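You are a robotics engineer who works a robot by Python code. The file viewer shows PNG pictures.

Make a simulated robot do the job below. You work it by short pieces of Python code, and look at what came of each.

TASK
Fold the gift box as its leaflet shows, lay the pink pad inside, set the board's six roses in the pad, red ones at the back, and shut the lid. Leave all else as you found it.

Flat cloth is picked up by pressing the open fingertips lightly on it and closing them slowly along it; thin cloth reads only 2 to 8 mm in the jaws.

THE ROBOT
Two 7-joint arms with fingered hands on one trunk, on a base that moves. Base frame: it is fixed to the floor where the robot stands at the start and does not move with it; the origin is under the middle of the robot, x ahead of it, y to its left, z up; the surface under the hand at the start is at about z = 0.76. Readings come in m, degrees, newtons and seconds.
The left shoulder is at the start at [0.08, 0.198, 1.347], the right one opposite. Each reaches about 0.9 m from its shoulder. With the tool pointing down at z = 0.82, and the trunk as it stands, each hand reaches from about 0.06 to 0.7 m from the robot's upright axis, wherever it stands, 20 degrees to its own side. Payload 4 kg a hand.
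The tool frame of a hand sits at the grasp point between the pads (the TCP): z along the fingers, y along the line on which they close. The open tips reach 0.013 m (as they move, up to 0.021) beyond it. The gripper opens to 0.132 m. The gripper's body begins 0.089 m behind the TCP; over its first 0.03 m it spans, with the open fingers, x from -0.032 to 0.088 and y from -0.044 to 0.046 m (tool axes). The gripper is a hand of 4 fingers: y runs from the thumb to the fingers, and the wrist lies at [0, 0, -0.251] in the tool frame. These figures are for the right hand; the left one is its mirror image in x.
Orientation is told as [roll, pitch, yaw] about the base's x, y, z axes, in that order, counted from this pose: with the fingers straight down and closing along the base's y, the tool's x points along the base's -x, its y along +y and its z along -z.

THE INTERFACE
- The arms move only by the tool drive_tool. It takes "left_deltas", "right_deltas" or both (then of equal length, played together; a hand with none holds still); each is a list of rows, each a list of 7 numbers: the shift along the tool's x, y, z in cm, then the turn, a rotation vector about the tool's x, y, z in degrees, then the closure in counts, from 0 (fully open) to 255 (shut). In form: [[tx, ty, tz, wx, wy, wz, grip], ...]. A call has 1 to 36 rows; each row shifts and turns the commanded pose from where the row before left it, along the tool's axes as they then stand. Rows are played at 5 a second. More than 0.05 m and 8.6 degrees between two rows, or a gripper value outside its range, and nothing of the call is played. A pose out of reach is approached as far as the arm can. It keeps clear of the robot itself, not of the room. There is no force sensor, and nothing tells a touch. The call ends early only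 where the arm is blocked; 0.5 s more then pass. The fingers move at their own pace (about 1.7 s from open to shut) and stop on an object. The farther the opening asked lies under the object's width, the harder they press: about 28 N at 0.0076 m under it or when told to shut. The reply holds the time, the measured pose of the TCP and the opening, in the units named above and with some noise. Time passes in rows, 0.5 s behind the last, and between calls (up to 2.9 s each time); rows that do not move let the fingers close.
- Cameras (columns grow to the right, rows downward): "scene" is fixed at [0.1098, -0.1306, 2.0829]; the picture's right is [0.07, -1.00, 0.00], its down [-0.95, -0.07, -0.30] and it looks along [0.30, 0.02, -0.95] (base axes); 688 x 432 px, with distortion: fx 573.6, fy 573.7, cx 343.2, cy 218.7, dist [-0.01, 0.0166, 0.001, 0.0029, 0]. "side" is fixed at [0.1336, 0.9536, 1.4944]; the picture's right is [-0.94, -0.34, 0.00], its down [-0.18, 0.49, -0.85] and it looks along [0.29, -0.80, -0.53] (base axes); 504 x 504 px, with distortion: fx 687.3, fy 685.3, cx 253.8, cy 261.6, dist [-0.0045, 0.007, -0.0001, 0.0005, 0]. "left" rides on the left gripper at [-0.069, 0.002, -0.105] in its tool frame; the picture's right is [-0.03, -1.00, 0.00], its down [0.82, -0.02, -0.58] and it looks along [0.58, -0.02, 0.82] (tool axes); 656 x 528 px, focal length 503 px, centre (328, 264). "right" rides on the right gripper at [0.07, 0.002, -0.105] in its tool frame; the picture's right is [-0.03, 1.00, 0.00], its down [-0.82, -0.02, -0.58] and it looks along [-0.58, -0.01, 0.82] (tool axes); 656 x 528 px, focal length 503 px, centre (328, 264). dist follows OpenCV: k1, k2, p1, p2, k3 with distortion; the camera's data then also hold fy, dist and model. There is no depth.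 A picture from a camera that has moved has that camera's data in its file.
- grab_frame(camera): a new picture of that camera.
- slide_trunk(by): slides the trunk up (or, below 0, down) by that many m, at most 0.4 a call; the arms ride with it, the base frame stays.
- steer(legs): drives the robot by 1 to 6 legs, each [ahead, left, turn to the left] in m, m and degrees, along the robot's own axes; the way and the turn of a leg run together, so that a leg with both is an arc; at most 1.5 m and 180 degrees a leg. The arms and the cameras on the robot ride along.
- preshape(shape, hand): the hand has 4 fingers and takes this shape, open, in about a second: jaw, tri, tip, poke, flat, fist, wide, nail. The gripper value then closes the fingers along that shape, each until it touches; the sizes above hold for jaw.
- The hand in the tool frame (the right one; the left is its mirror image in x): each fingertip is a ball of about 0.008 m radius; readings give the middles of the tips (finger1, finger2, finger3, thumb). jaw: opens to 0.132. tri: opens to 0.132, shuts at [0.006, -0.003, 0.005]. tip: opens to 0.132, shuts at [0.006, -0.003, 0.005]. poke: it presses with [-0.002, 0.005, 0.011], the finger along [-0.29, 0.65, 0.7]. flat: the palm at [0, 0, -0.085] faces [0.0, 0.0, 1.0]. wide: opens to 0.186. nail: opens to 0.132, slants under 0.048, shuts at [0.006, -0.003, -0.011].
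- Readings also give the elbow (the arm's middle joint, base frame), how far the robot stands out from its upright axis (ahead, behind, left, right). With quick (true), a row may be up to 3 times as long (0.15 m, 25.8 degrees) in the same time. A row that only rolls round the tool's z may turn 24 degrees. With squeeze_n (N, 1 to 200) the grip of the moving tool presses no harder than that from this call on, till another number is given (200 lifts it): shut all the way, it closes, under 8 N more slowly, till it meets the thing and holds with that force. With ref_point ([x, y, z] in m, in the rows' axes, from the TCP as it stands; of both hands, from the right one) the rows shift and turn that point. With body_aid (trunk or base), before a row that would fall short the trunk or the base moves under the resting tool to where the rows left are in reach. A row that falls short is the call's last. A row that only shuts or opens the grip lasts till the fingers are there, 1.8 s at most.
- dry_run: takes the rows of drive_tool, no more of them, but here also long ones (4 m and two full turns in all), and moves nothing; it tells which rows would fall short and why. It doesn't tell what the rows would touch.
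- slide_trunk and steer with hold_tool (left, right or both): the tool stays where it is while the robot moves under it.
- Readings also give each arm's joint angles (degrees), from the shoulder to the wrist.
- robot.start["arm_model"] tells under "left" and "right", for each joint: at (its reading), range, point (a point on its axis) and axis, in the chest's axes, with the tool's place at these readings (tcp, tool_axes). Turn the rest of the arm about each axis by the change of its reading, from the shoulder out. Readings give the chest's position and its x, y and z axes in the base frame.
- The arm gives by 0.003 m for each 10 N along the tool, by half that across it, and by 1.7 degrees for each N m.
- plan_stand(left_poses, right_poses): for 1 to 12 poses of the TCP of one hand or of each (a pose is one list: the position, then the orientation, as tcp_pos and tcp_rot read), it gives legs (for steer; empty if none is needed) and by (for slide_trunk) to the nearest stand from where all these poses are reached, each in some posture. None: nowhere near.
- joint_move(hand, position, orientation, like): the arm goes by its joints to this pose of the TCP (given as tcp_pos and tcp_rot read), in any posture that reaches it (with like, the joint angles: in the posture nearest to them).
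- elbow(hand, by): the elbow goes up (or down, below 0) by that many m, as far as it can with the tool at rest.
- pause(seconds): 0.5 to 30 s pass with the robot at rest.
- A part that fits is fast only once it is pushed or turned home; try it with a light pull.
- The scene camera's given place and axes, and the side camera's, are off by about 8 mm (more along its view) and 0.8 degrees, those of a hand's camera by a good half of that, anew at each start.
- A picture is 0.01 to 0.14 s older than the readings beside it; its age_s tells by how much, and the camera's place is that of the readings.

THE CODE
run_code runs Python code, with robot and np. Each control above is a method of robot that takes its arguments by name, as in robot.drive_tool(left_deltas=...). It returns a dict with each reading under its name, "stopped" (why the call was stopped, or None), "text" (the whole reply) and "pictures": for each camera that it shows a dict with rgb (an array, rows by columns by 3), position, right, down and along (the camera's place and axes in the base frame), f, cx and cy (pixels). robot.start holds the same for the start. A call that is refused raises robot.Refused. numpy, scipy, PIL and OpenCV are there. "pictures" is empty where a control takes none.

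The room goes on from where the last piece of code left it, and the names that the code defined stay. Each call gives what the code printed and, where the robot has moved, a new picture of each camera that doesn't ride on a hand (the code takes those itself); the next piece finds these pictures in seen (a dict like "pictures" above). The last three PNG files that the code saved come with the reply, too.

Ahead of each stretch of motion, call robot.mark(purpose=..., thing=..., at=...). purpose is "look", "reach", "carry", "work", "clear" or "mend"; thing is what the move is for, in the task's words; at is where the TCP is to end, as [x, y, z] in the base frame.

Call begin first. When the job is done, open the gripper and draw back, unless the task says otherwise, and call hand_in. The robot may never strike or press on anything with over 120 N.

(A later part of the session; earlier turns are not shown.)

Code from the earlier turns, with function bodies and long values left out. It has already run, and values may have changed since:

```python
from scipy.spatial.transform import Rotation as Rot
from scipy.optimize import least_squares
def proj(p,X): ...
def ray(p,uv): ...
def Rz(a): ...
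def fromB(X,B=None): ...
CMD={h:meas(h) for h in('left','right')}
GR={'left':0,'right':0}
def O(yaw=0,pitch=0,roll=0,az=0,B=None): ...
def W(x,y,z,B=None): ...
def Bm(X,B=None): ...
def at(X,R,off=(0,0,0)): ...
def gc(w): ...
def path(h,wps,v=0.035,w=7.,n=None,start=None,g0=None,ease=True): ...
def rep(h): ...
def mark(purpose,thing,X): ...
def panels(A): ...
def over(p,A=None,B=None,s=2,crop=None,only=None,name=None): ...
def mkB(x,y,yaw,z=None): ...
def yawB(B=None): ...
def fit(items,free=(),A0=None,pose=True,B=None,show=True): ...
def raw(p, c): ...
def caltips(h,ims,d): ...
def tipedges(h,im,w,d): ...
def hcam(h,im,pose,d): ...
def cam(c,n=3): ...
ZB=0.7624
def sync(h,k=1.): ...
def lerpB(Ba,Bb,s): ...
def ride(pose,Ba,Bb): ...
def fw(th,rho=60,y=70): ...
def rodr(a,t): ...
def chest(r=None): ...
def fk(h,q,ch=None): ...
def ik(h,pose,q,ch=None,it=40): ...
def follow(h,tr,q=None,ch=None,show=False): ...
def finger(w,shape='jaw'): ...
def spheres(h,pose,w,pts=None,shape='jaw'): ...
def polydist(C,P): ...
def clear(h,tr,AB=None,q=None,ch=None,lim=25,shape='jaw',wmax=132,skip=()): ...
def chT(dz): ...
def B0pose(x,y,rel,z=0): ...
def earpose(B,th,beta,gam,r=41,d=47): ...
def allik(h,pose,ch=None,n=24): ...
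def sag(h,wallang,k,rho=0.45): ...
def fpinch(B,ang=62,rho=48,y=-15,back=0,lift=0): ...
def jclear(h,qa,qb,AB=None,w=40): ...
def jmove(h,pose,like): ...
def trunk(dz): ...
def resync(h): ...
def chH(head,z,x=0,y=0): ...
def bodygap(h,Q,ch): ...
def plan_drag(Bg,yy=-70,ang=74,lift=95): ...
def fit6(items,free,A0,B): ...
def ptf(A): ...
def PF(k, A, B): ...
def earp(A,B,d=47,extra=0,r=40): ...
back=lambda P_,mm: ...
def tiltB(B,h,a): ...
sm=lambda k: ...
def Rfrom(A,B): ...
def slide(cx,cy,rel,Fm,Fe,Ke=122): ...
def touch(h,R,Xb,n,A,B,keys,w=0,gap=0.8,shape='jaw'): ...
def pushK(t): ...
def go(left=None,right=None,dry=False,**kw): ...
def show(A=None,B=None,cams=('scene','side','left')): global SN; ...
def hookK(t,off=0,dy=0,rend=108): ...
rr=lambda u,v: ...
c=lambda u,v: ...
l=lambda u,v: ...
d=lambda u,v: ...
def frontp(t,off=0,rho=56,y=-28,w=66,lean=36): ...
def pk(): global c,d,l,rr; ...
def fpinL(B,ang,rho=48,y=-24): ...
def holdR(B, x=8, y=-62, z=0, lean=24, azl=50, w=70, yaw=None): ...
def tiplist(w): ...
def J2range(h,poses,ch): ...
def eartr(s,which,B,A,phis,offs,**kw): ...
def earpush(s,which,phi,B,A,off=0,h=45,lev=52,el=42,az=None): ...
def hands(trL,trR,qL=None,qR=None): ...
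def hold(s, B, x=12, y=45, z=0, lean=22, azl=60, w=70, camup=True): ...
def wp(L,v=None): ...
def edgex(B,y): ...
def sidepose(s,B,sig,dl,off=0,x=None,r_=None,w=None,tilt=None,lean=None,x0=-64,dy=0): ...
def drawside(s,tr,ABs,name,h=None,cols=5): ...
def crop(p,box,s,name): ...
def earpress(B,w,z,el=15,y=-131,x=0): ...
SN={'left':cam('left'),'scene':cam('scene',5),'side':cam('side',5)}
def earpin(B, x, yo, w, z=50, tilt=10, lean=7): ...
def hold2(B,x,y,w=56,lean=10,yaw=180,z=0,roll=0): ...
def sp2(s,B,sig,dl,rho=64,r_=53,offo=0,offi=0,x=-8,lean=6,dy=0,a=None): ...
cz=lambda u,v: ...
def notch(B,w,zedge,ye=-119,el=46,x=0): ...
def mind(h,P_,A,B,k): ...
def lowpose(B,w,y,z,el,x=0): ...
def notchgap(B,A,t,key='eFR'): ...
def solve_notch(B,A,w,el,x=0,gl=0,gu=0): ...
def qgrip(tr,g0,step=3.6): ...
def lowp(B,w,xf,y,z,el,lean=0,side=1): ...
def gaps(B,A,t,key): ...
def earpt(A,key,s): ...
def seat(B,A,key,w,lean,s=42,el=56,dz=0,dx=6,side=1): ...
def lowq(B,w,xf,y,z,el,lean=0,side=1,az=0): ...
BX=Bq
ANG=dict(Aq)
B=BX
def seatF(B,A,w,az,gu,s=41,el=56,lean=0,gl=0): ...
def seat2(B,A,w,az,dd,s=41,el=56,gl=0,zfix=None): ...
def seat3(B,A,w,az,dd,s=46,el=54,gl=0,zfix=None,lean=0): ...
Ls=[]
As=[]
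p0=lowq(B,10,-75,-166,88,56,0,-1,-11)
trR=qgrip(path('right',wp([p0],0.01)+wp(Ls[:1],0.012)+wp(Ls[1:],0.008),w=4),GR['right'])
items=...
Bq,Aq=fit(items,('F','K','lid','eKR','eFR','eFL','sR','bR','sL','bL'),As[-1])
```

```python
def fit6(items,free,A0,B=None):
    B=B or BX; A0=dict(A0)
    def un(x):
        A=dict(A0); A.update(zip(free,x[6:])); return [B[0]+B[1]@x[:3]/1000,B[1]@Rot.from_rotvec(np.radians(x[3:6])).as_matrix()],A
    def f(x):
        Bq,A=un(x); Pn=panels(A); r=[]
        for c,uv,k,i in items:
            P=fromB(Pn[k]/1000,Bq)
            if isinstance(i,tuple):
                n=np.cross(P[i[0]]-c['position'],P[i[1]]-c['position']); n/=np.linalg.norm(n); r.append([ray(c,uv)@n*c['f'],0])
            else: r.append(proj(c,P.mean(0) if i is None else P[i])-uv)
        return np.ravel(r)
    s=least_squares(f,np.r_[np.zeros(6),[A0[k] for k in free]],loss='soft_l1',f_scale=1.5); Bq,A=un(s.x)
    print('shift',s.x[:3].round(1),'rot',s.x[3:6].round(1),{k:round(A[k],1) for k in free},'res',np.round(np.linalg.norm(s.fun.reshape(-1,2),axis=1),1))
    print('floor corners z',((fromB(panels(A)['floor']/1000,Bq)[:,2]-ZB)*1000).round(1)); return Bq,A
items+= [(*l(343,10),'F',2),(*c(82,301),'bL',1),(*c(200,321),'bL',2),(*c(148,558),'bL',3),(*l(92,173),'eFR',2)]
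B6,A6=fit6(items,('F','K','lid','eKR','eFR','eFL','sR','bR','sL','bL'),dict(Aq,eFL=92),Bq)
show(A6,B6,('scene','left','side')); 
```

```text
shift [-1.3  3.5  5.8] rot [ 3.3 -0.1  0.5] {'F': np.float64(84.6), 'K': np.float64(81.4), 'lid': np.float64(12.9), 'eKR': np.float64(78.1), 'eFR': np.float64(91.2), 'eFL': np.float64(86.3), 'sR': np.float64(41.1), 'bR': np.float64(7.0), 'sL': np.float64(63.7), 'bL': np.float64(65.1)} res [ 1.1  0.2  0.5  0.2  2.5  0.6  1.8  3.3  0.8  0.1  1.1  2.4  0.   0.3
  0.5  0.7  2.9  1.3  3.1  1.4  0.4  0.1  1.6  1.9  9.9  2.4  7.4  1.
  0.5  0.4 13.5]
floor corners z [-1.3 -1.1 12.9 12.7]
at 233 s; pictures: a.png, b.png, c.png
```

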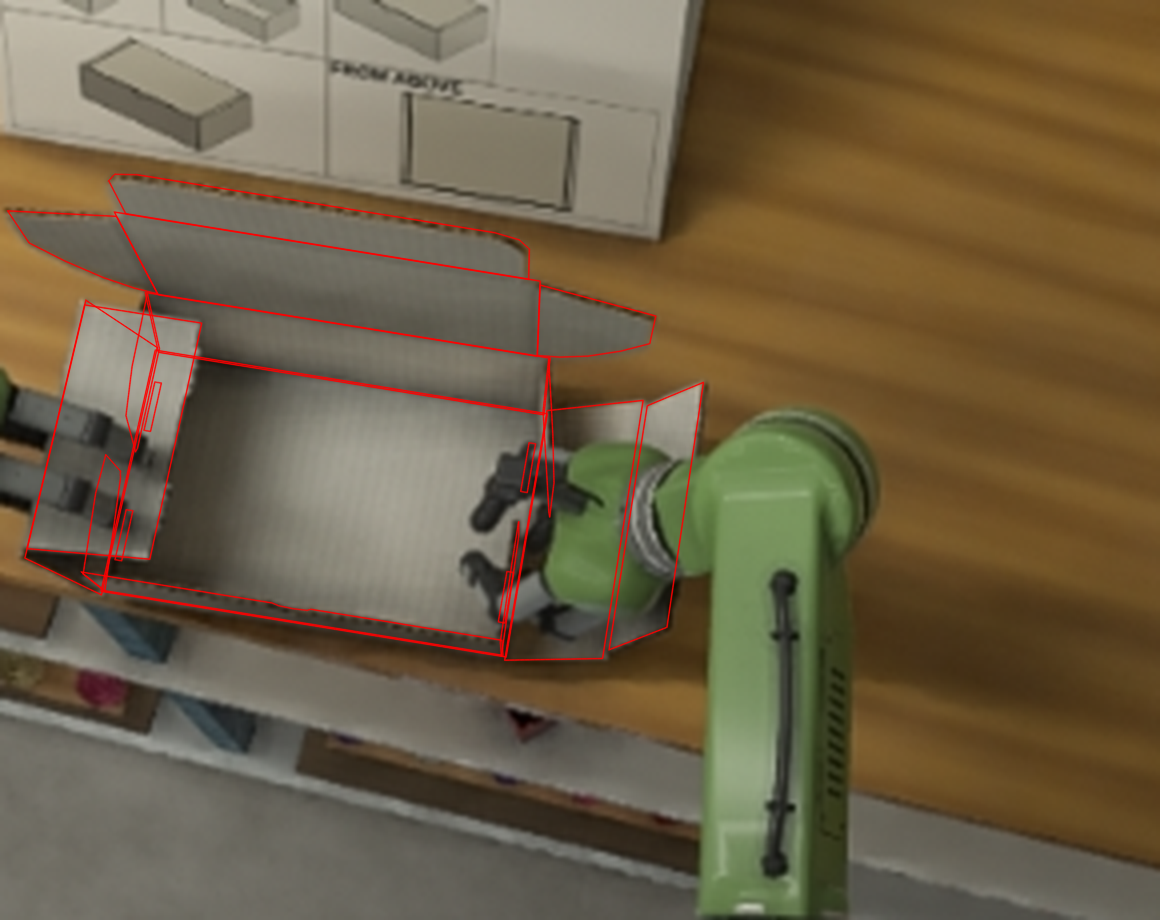

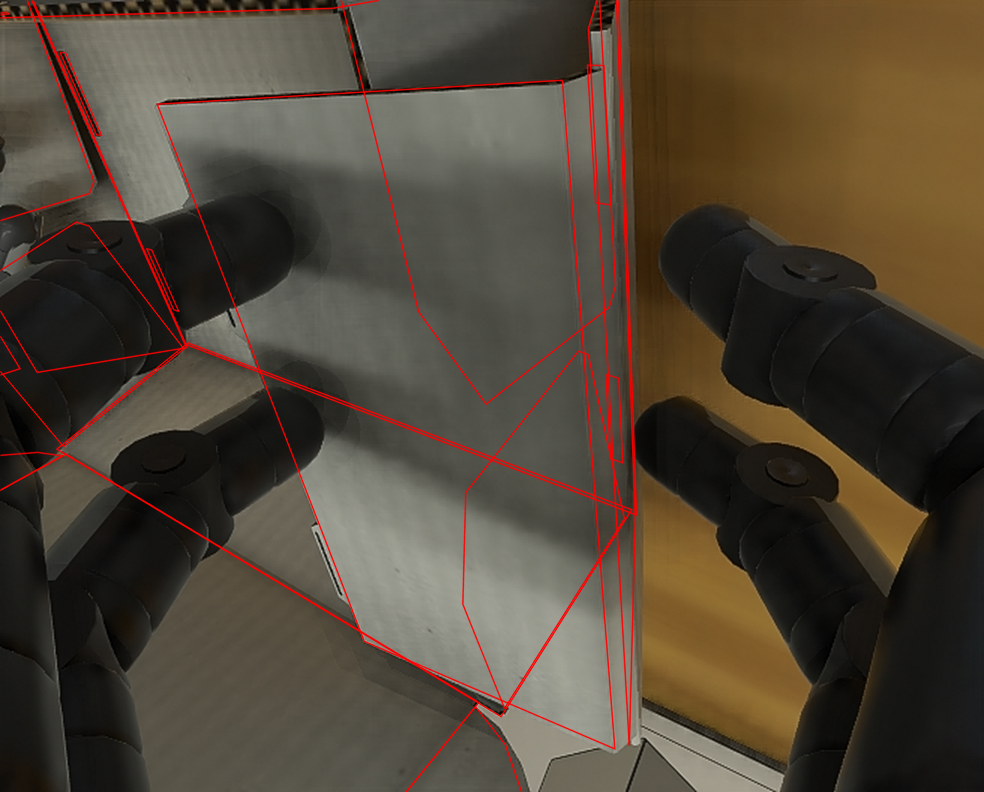

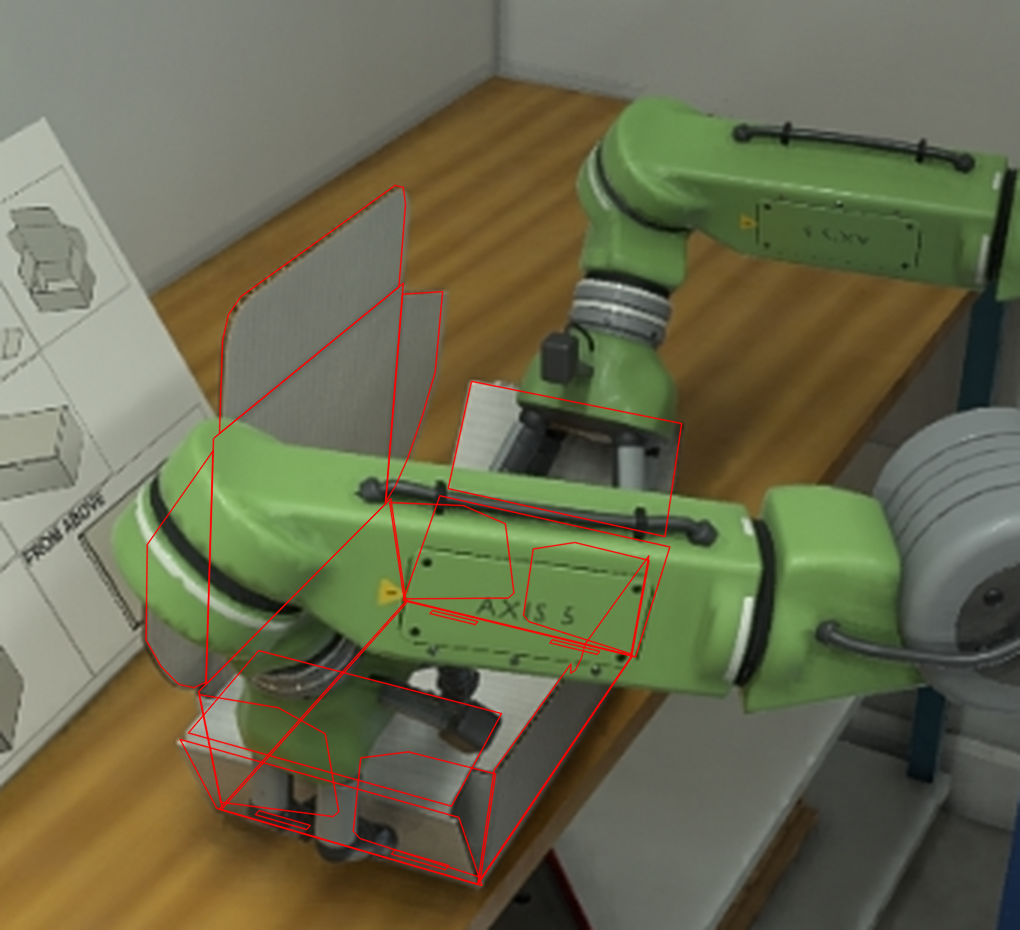

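```python
def flat(B6,edge=-120.5):
    yw=np.degrees(np.arctan2(B6[1][1,0],B6[1][0,0])); e=fromB([0,edge/1000,0],B6); o=e-Rz(yw)@np.array([0,edge/1000,0]); return mkB(o[0],o[1],yw)
BX=flat(B6); ANG=dict(A6); B=BX; print(B[0],yawB(B)); rep('left'); rep('right')
def tips(h,pose,w,B): 
    return [Bm(pose[0]+pose[1]@np.array([x,y*(w/2+8),5])/1000,B).round(0).tolist() for y in(1,-1) for x in(18,-18)]
print(tips('left',CMD['left'],56,B))
for sg,dl in((70,100),(80,95),(90,90),(90,105)):
    t,a_=sp2(1,B,sg,dl,rho=64,r_=53,x=-18,a=min(90,0.6*dl)); print(sg,dl,Bm(t[0]),round(132*(1-t[2]/255),1),tips('left',t,132*(1-t[2]/255),B))
for dl in (90,105,120,135,150,165,180):
    t,a_=sidepose(1,B,90,dl,x=-16,lean=6); print(dl,Bm(t[0]),round(132*(1-t[2]/255),1),tips('left',t,132*(1-t[2]/255),B))
```

```text
[0.47506172 0.08053137 0.7624    ] -3.4108994781875346
left tcp(box) [-28.5 127.3  85.7] err [-1.5 -0.1 -1. ] [-0.4 -0.6  0.1] open 0.0564 q [30.0, -10.9, 64.9, 45.4, 87.2, -141.7, -59.5]
right tcp(box) [ -24.8 -117.3   45.2] err [0.8 0.1 4.7] [-0.2  0.3 -0.3] open 0.0102 q [-11.5, -7.2, 59.3, 39.4, 68.5, -104.8, 40.6]
[[-15.0, 92.0, 103.0], [-50.0, 97.0, 100.0], [-4.0, 152.0, 65.0], [-39.0, 157.0, 62.0]]
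70 100 [-18.7 124.4  79.2] 53.4 [[-0.0, 93.0, 94.0], [-36.0, 91.0, 91.0], [-0.0, 153.0, 59.0], [-36.0, 151.0, 56.0]]
80 95 [-18.7 111.4  80.9] 54.1 [[-0.0, 78.0, 93.0], [-36.0, 77.0, 89.0], [-0.0, 142.0, 64.0], [-36.0, 140.0, 60.0]]
90 90 [-18.7  98.2  80.5] 54.8 [[-0.0, 64.0, 89.0], [-36.0, 62.0, 85.0], [-0.0, 131.0, 66.0], [-36.0, 130.0, 63.0]]
90 105 [-18.7  96.4  73.3] 52.6 [[-0.0, 62.0, 74.0], [-36.0, 62.0, 70.0], [-0.0, 130.0, 66.0], [-36.0, 130.0, 63.0]]
90 [-16.7  99.2  81. ] 54.5 [[2.0, 65.0, 90.0], [-34.0, 64.0, 86.0], [2.0, 131.0, 66.0], [-34.0, 130.0, 63.0]]
105 [-16.7  97.8  70.7] 53.4 [[2.0, 63.0, 75.0], [-34.0, 62.0, 72.0], [2.0, 131.0, 60.0], [-34.0, 130.0, 56.0]]
120 [-16.7  98.4  60.4] 49.5 [[2.0, 66.0, 61.0], [-34.0, 65.0, 57.0], [2.0, 131.0, 54.0], [-34.0, 130.0, 50.0]]
135 [-16.7 101.   49.6] 43.1 [[2.0, 71.0, 48.0], [-34.0, 71.0, 44.0], [2.0, 130.0, 45.0], [-34.0, 130.0, 42.0]]
150 [-16.6 105.3  38.5] 33.8 [[2.0, 80.0, 35.0], [-34.0, 80.0, 32.0], [2.0, 130.0, 35.0], [-34.0, 130.0, 32.0]]
165 [-16.6 110.5  32.8] 22.4 [[2.0, 92.0, 28.0], [-34.0, 92.0, 24.0], [2.0, 130.0, 32.0], [-34.0, 130.0, 28.0]]
180 [-16.6 117.6  26.7] 9.1 [[2.0, 105.0, 24.0], [-34.0, 105.0, 20.0], [2.0, 130.0, 24.0], [-34.0, 130.0, 20.0]]
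at 233 s; pictures: none, as the robot has not moved
```

```python
sync('left')
Ls=[sp2(1,B,70,101,rho=64,r_=53,x=-22,a=60)[0],sp2(1,B,80,96,rho=64,r_=53,x=-19,a=58)[0],sidepose(1,B,90,92,x=-16,lean=6)[0]]
Ls=[(t[0],t[1],GR['left']) for t in Ls]
trL=path('left',wp(Ls,0.007),w=3); print(len(trL))
Q=clear('left',trL,(dict(ANG,K=85),B),lim=15,skip=('sL','bL'))
print(hands(trL,[CMD['right']+(GR['right'],)]))
mark('work','left side wall of the gift box',trL[-1][0])
r=go(left=trL)
rep('right')
A=dict(ANG,sL=90,aL=55,bL=37,F=87)
show(A,BX,('scene','left','right')); pk()
```

```text
9
left maxerr 0.0 at 5 margins [ 77.  48.  30.  44.  78.  24. 114.] end [  19.  -18.   65.   59.   66. -129.  -51.] maxstep 4.0
   {'eFL/tip': (2, 8), 'eKL/tip': (11, 8), 'eFL/fing': (12, 8)}
(150, 8, 'tip', 'tip')
left tcp(box) [-17.1  99.2  81.7] err [-0.4  0.3  2. ] [-0.3 -0.2 -0. ] open 0.0569 q [19.5, -19.4, 65.6, 59.6, 66.6, -129.4, -51.0]
right tcp(box) [ -22.8 -115.9   44.4] err [2.8 1.5 3.9] [-0.3  0.  -0.4] open 0.0115 q [-11.6, -7.3, 59.1, 39.7, 68.1, -104.2, 40.3]
at 236 s; pictures: scene, side, a.png, b.png, c.png
```

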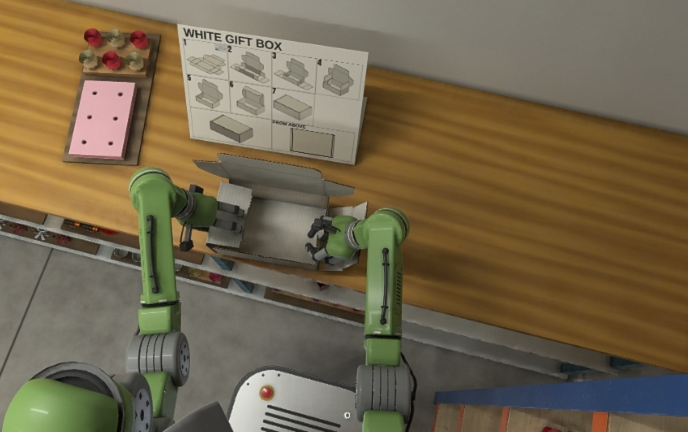

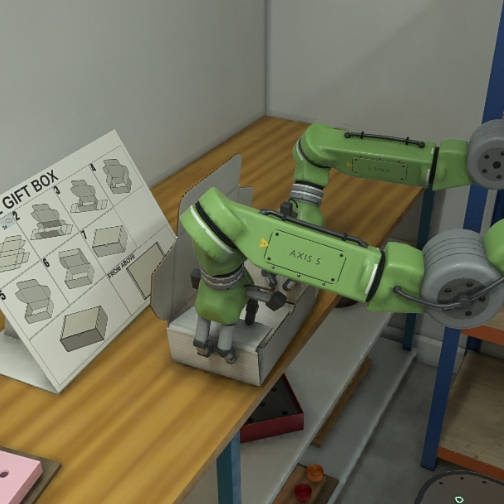

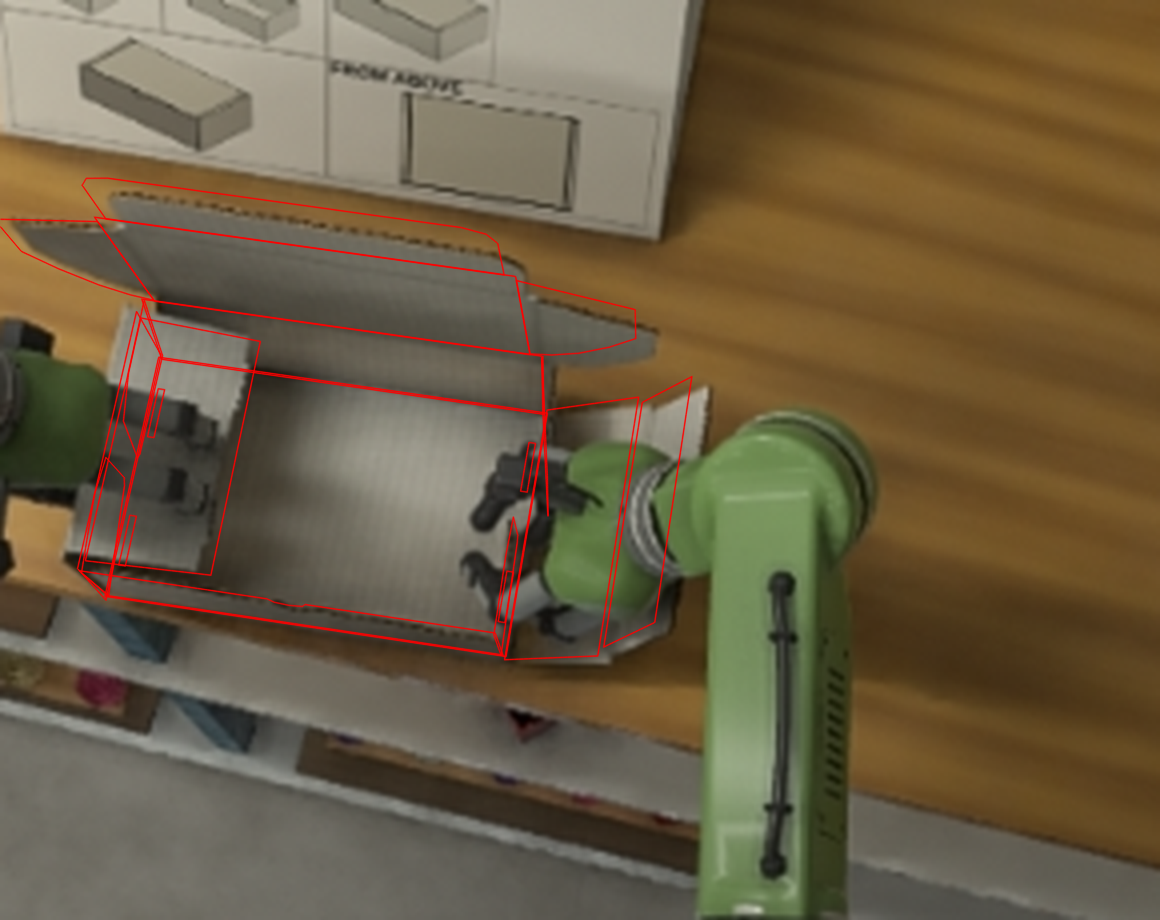

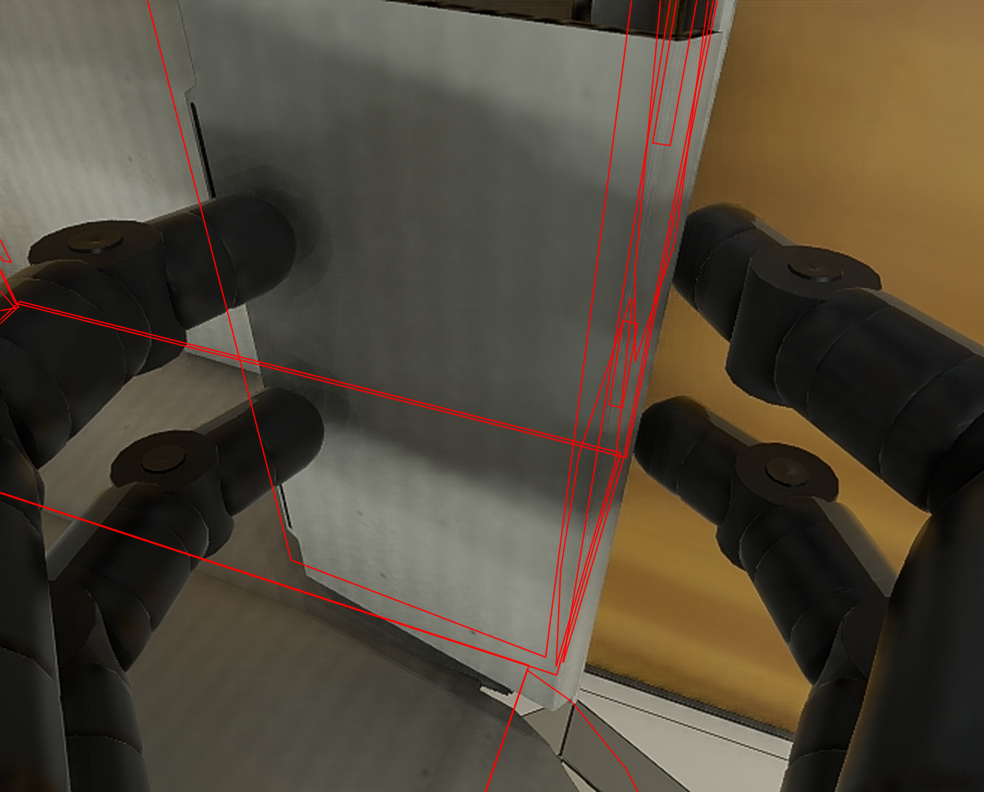

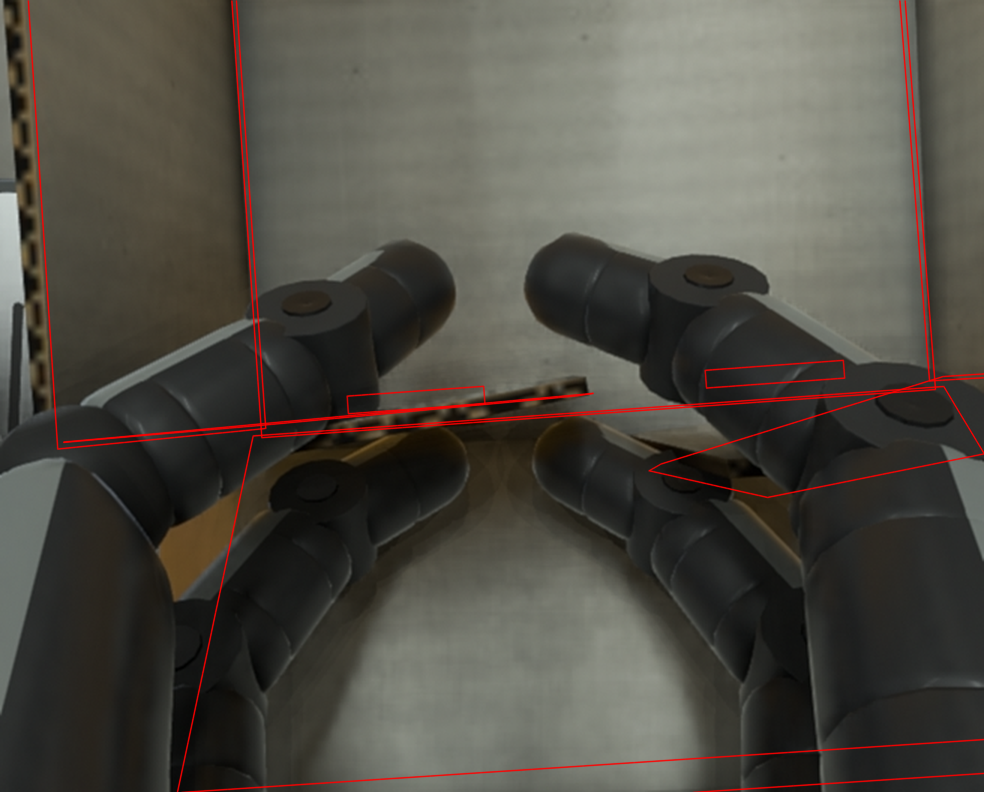

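```python
SN['side']=cam('side'); pk()
items=[(*rr(232,10),'floor',(0,3)),(*rr(250,290),'floor',(0,3)),(*rr(913,10),'floor',(1,2)),(*rr(930,355),'floor',(1,2)),
(*rr(16,10),'F',(7,8)),(*rr(42,400),'F',(7,8)),(*rr(586,384),'eFR',3),(*rr(340,437),'eFR',(4,5)),
(*c(122,226),'lid',2),(*c(532,296),'lid',3),(*c(708,387),'bR',2),(*c(646,404),'sR',2),(*c(610,662),'sR',3),(*c(127,306),'bL',1),(*c(251,337),'bL',2),(*c(197,569),'bL',3),
(*l(308,576),'bL',2),(*l(556,710),'bL',1),(*l(655,38),'bL',0),(*l(480,687),'lid',1),(*l(200,352),'floor',(1,2)),(*l(255,373),'floor',(1,2)),(*l(205,562),'lid',(0,1)),(*l(290,603),'lid',(0,1))]
B6,A6=fit6(items,('F','K','lid','eFR','sR','bR','sL','bL'),A,BX)
show(A6,B6,('scene','left','side')); pk()
```

```text
shift [ 0.4 -3.   5.2] rot [3.4 0.6 0. ] {'F': np.float64(85.7), 'K': np.float64(87.5), 'lid': np.float64(8.0), 'eFR': np.float64(97.5), 'sR': np.float64(38.9), 'bR': np.float64(10.6), 'sL': np.float64(80.4), 'bL': np.float64(50.7)} res [2.7 0.9 0.2 0.8 1.7 4.7 0.7 0.7 1.2 2.9 1.3 1.3 0.9 0.3 0.5 0.5 0.3 2.2
 0.7 5.2 1.9 0.5 4.1 0.4]
floor corners z [-1.1 -2.8 11.5 13.2]
at 236 s; pictures: a.png, b.png, c.png
```

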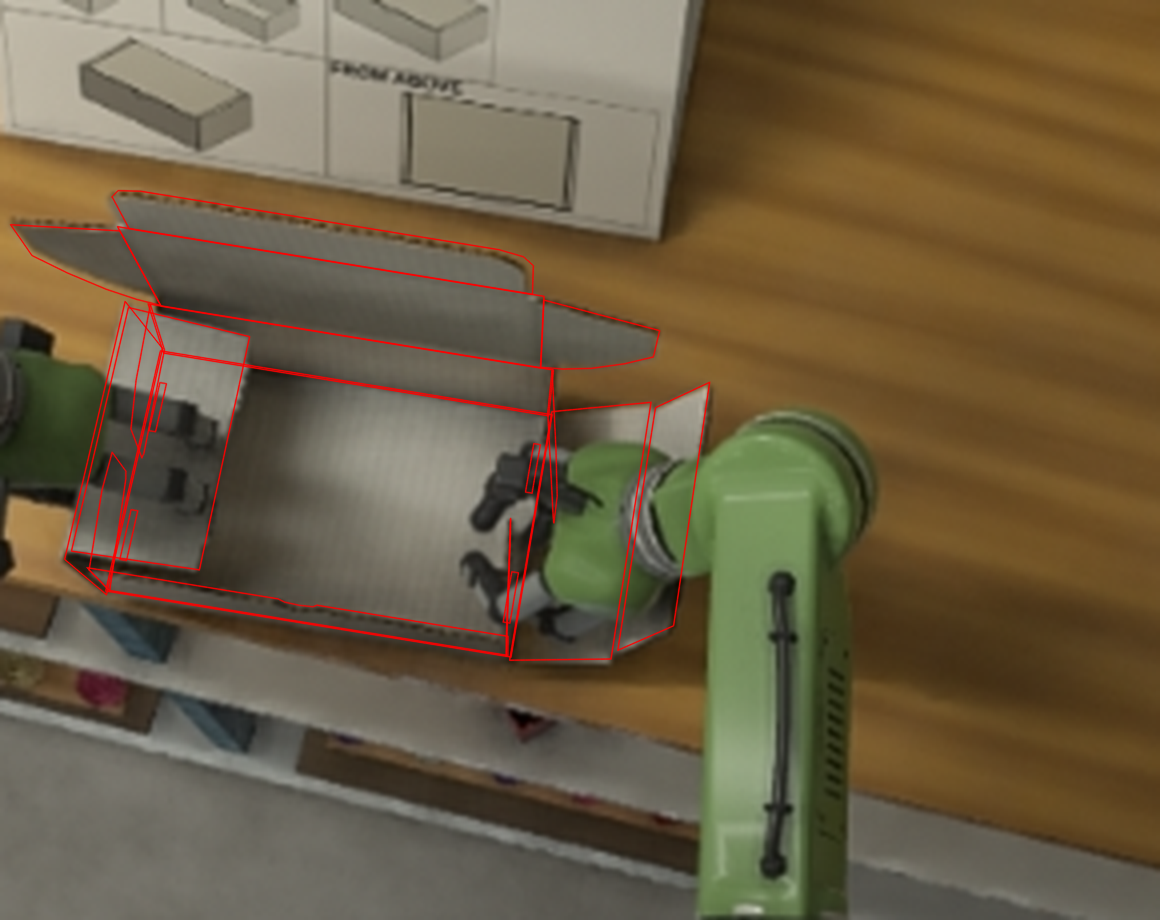

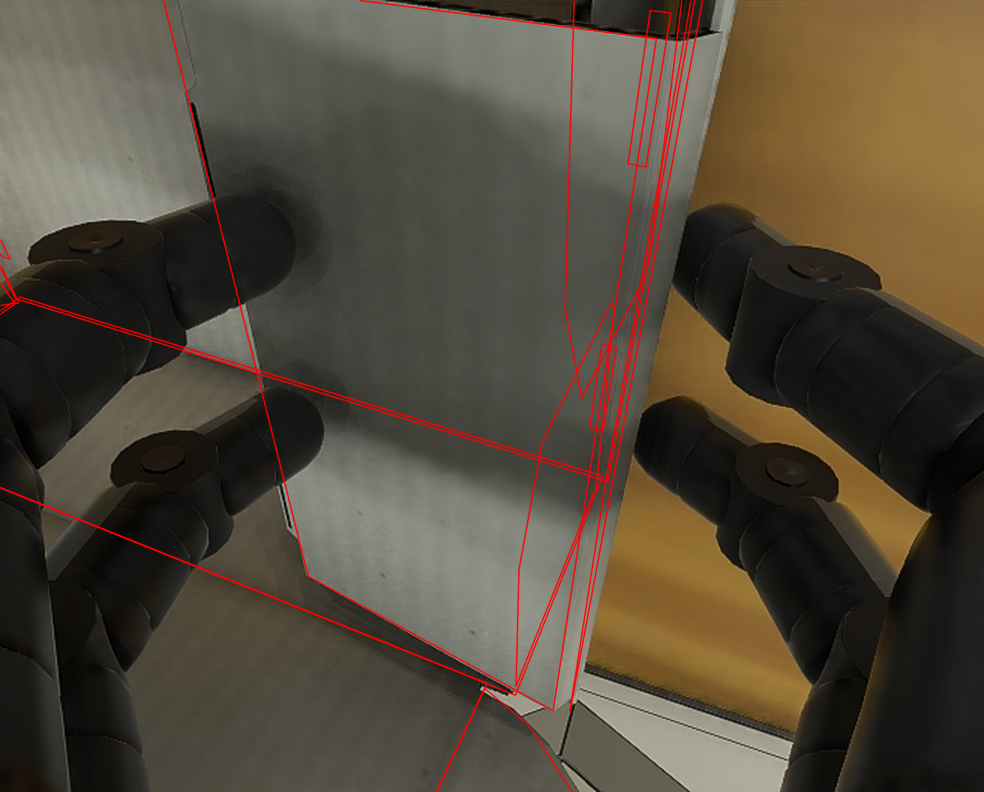

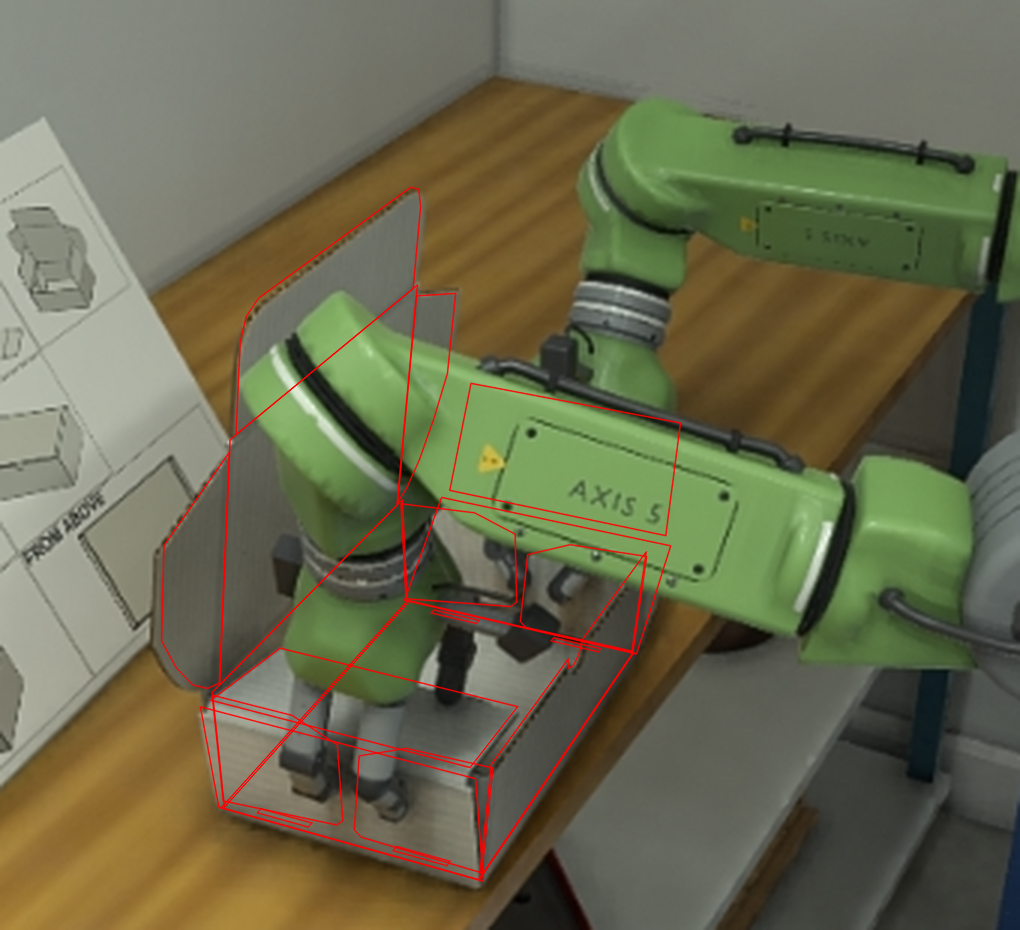

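```python
BX=flat(B6); ANG=dict(A6,K=85,lid=12); B=BX; print(B[0],yawB(B))
Ls=[sidepose(1,B,90,dl,x=-16,lean=6)[0] for dl in (108,124)]
trL=path('left',wp(Ls,0.006),w=3); n=len(trL)
g1=Ls[-1][2]
trL=[(t[0],t[1],GR['left'] if i<n-3 else g1) for i,t in enumerate(trL)]
p,R=CMD['right']; trR=[(p+B[1]@np.array([0.5,-1.5,5.5])/1000*min(1,(i+1)/4),R,GR['right']) for i in range(n)]
print(n,132*(1-g1/255))
mark('work','left inner flap of the gift box',trL[-1][0])
r=go(left=trL,right=trR)
A=dict(ANG,sL=90,aL=74,bL=50,F=86,eFR=92)
show(A,BX,('scene','left','side')); pk()
```

```text
[0.47520811 0.07768821 0.7624    ] -3.3883427338018306
6 48.10780786265743
left tcp(box) [-15.7  96.9  67.9] err [ 1.1 -2.  10.5] [-1.6 -0.9  0.1] open 0.0474 q [11.6, -20.0, 62.7, 64.0, 51.5, -125.1, -49.7]
right tcp(box) [ -26.5 -116.2   46.5] err [-1.1 -0.1  0.5] [-0.7 -0.2 -0.6] open 0.0123 q [-11.7, -7.8, 59.6, 40.0, 67.8, -104.5, 40.8]
at 238 s; pictures: scene, side, a.png, b.png, c.png
```

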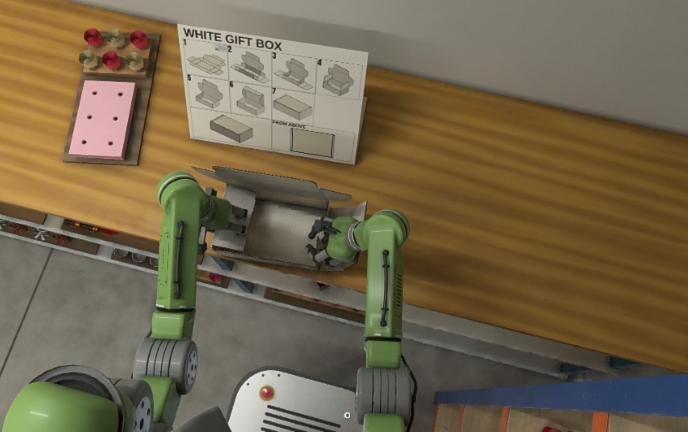

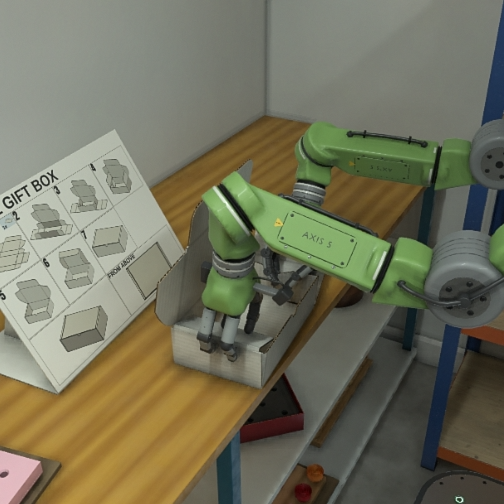

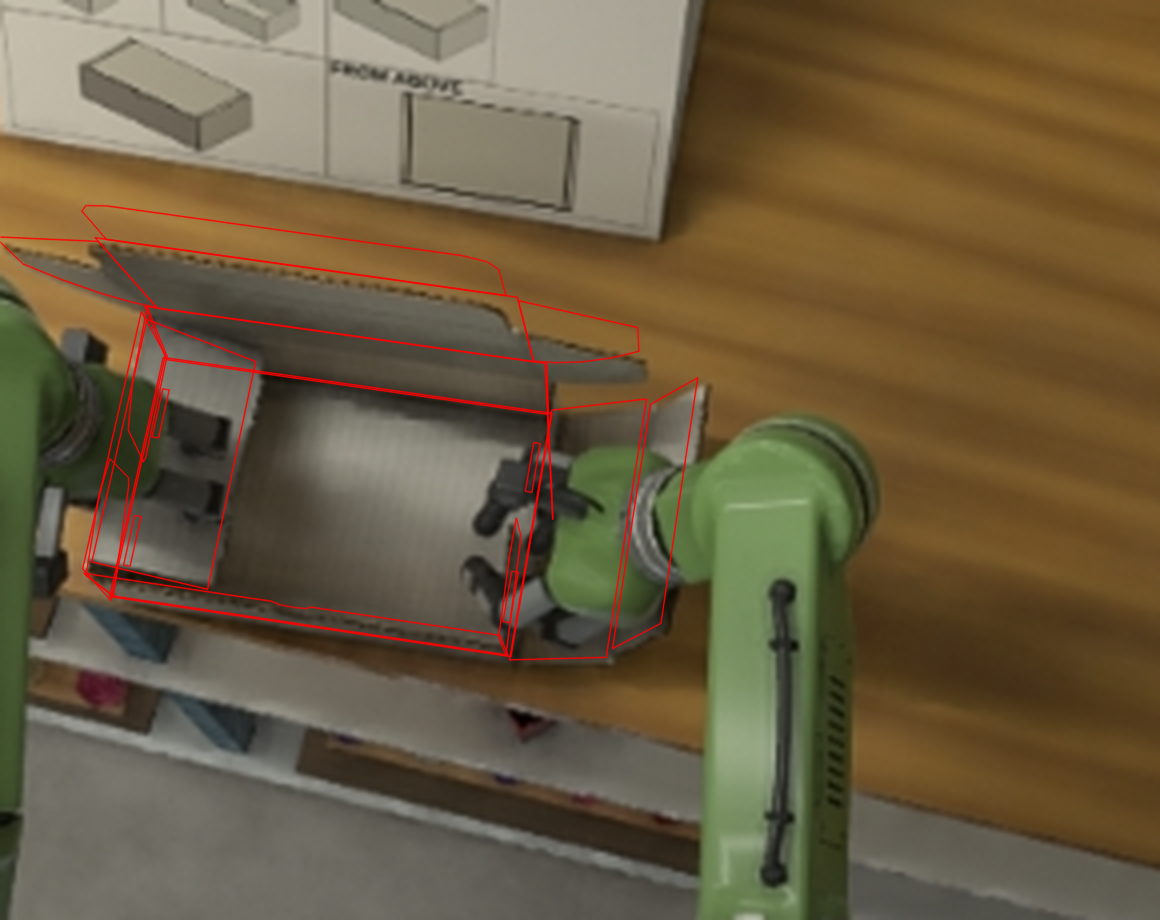

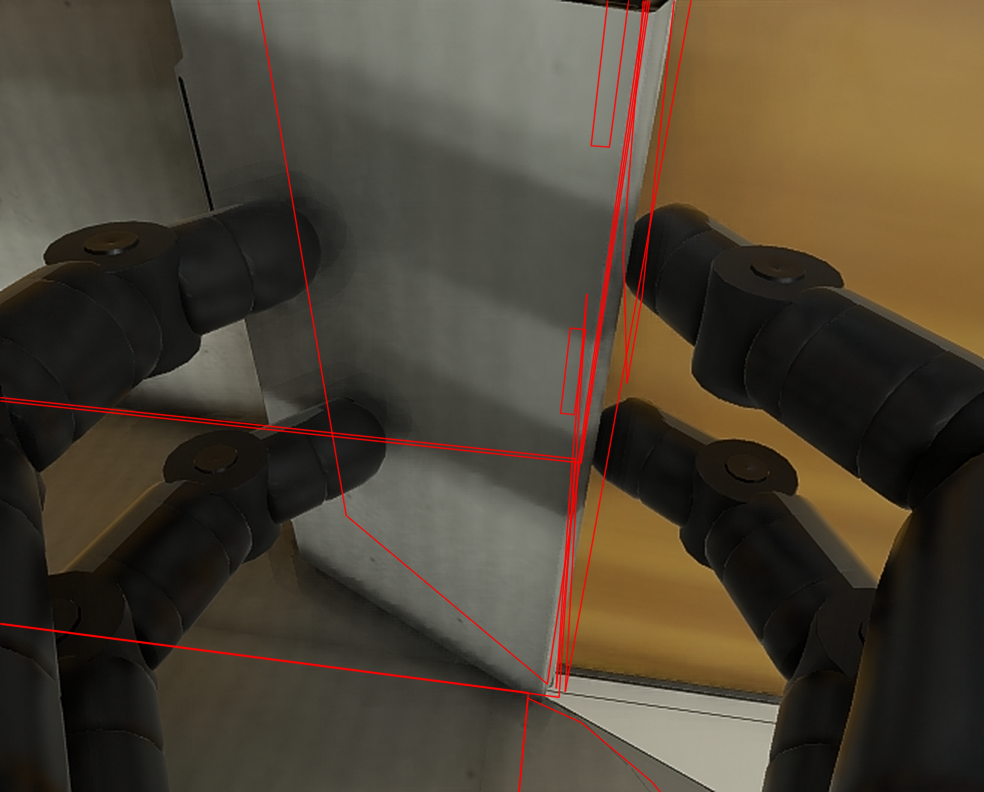

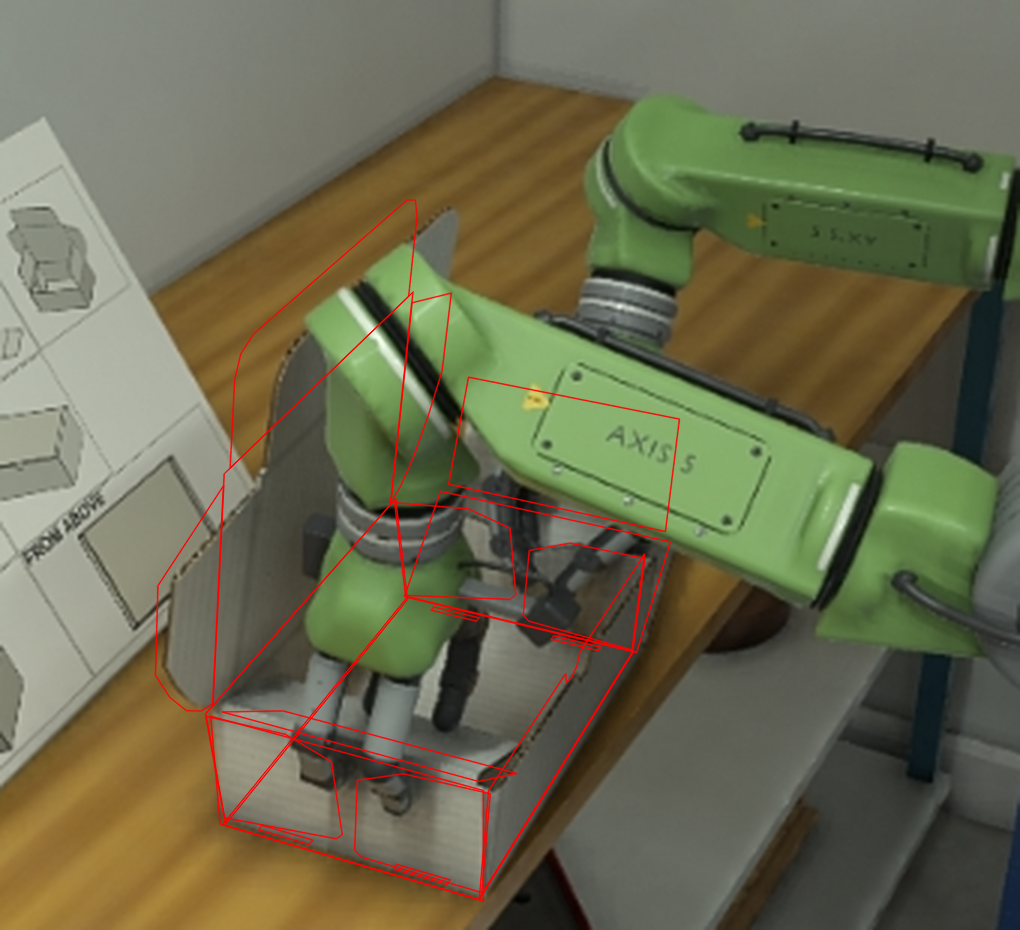

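```python
SN['right']=cam('right'); pk()
items=[(*l(300,549),'bL',2),(*l(543,694),'bL',1),(*l(174,10),'bL',(2,3)),(*l(262,400),'bL',(2,3)),(*l(625,8),'bL',0),(*l(120,400),'floor',(1,2)),(*l(260,422),'floor',(1,2)),
(*d(481,896),'floor',3),(*d(224,824),'floor',2),(*d(494,783),'F',2),(*d(580,680),'F',(2,3)),(*d(212,712),'sL',2),(*d(484,790),'sL',3),(*d(628,652),'floor',0),
(*c(265,358),'bL',2),(*c(516,330),'lid',3),(*c(101,266),'lid',2),(*c(708,385),'bR',2),(*c(612,661),'sR',3)]
B6,A6=fit6(items,('F','K','lid','sR','bR','sL','bL'),A,BX)
crop(SN['side'],(150,290,310,400),6.5,'a.png'); crop(SN['scene'],(200,165,275,265),9,'b.png'); over(SN['right'],A6,B6,s=1.5,name='c.png');
```

```text
shift [-0.5  1.7 -1.9] rot [2.4 0.5 0. ] {'F': np.float64(82.3), 'K': np.float64(97.6), 'lid': np.float64(-0.3), 'sR': np.float64(35.4), 'bR': np.float64(13.8), 'sL': np.float64(90.3), 'bL': np.float64(37.3)} res [1.9 4.3 3.6 1.9 0.7 2.  0.4 0.8 1.  1.5 2.5 0.6 2.8 3.3 0.6 2.8 0.3 0.5
 0.5]
floor corners z [-6.2 -7.6  2.5  3.9]
at 238 s; pictures: a.png, b.png, c.png
```

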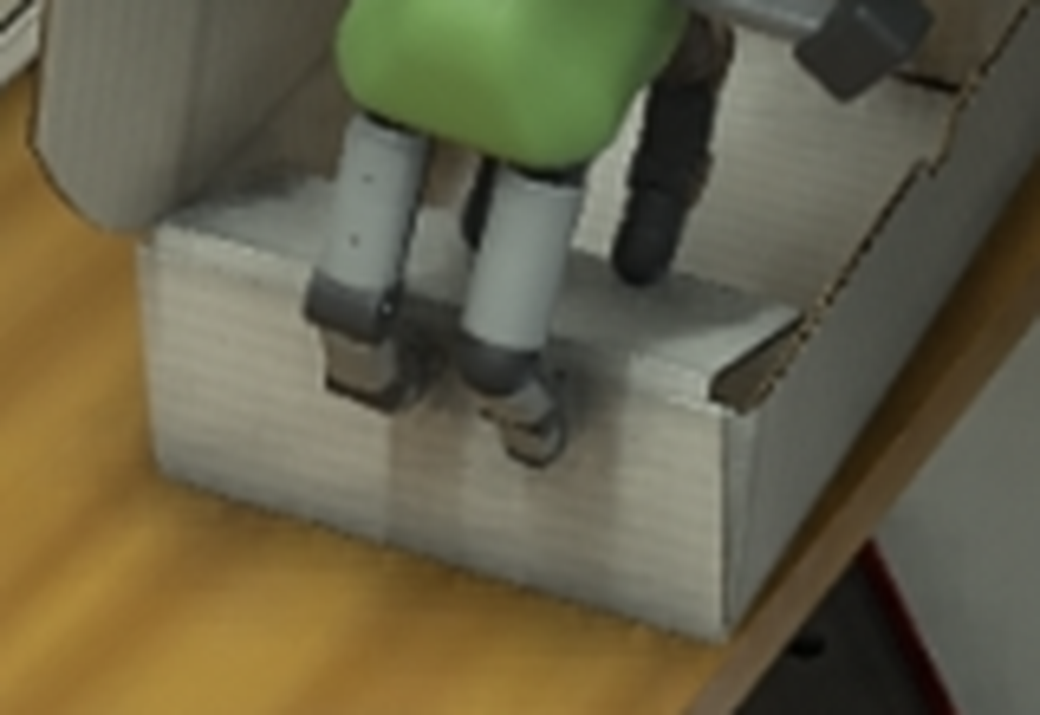

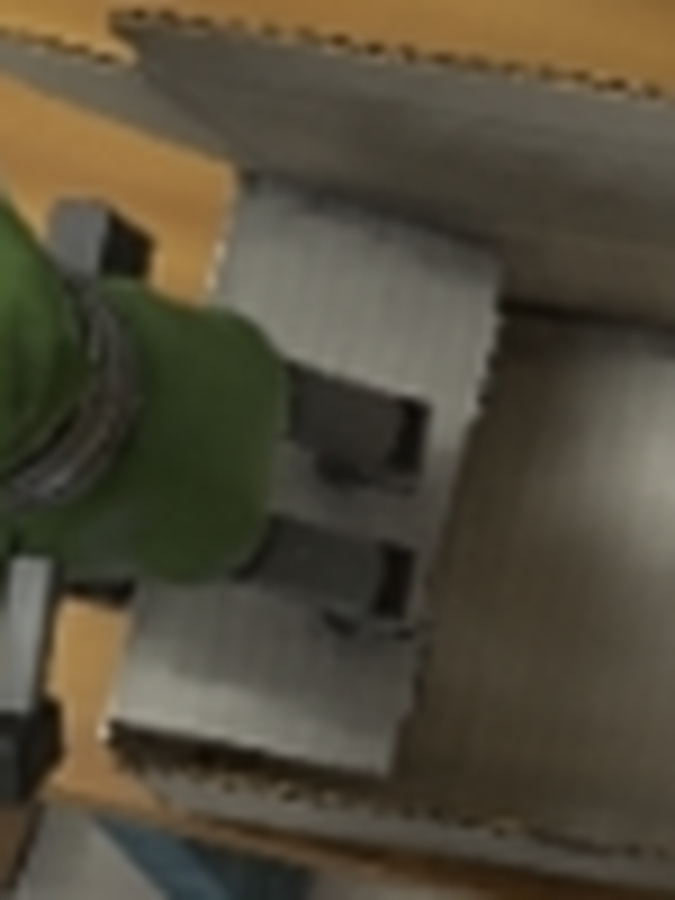

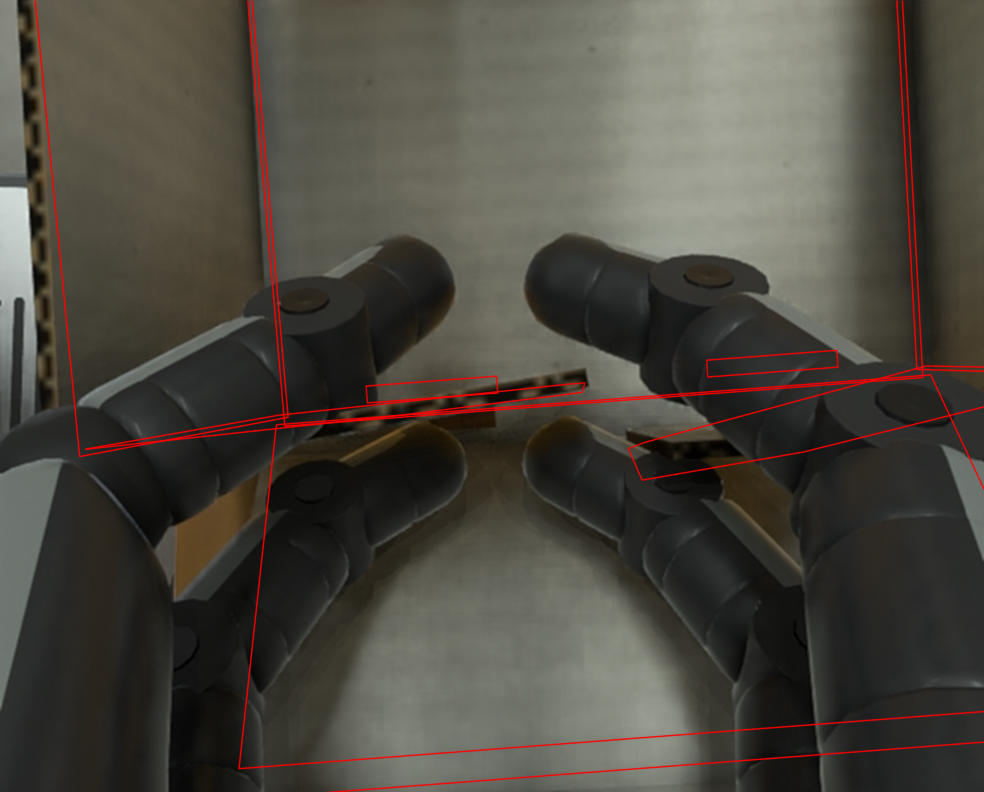

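```python
p,R=CMD['right']; dR=B[1]@np.array([6,-4,-3])/1000
trR=[(p+dR*s,R,GR['right']) for s in (0.3,0.7,1)]
t=sidepose(1,B,90,90,x=-16,lean=6)[0]
# keep the opening: outer tips stay on the wall, inner tips on the level flap
def twop(s,B,Pi,Po,x=-16,lean=6,w=None):
    Pi=np.array(Pi,float);Po=np.array(Po,float); v=Po-Pi; L=np.linalg.norm(v); w=L-16 if w is None else w; tilt=np.degrees(np.arctan2(-v[1],v[0]))
    R=O(yaw=180 if s==1 else 0,pitch=-lean,roll=-s*tilt,B=B); M=Po-v/L*(w/2+8)
    return at(W(x,s*M[0],M[1],B),R,(0,0,5+18*np.sin(np.radians(lean))))+(gc(w),)
w0=132*(1-GR['left']/255)
t=twop(1,B,(69,84.5),(130.5,65),w=w0); print(tips('left',t,w0,B))
trL=[CMD['left']+(GR['left'],)]*2+path('left',wp([(t[0],t[1],GR['left'])],0.007),w=4)
mark('mend','left inner flap of the gift box',t[0])
r=go(left=trL,right=trR)
A=dict(ANG,sL=90,aL=55,bL=35,F=87,K=86,eFR=92)
show(A,BX,('scene','left','right')); pk()
```

```text
[[2.0, 70.0, 88.0], [-34.0, 69.0, 84.0], [2.0, 132.0, 69.0], [-34.0, 130.0, 65.0]]
left tcp(box) [-15.  101.8  80.8] err [ 1.8 -0.2 -0.4] [-0.3 -0.3  0. ] open 0.0475 q [19.1, -19.5, 65.9, 59.5, 65.8, -129.0, -51.2]
right tcp(box) [ -19.3 -119.9   44.4] err [0.2 0.2 1.4] [ 0.   0.1 -0.1] open 0.0093 q [-10.7, -6.0, 58.5, 38.7, 68.7, -104.8, 39.6]
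at 240 s; pictures: scene, side, a.png, b.png, c.png
```

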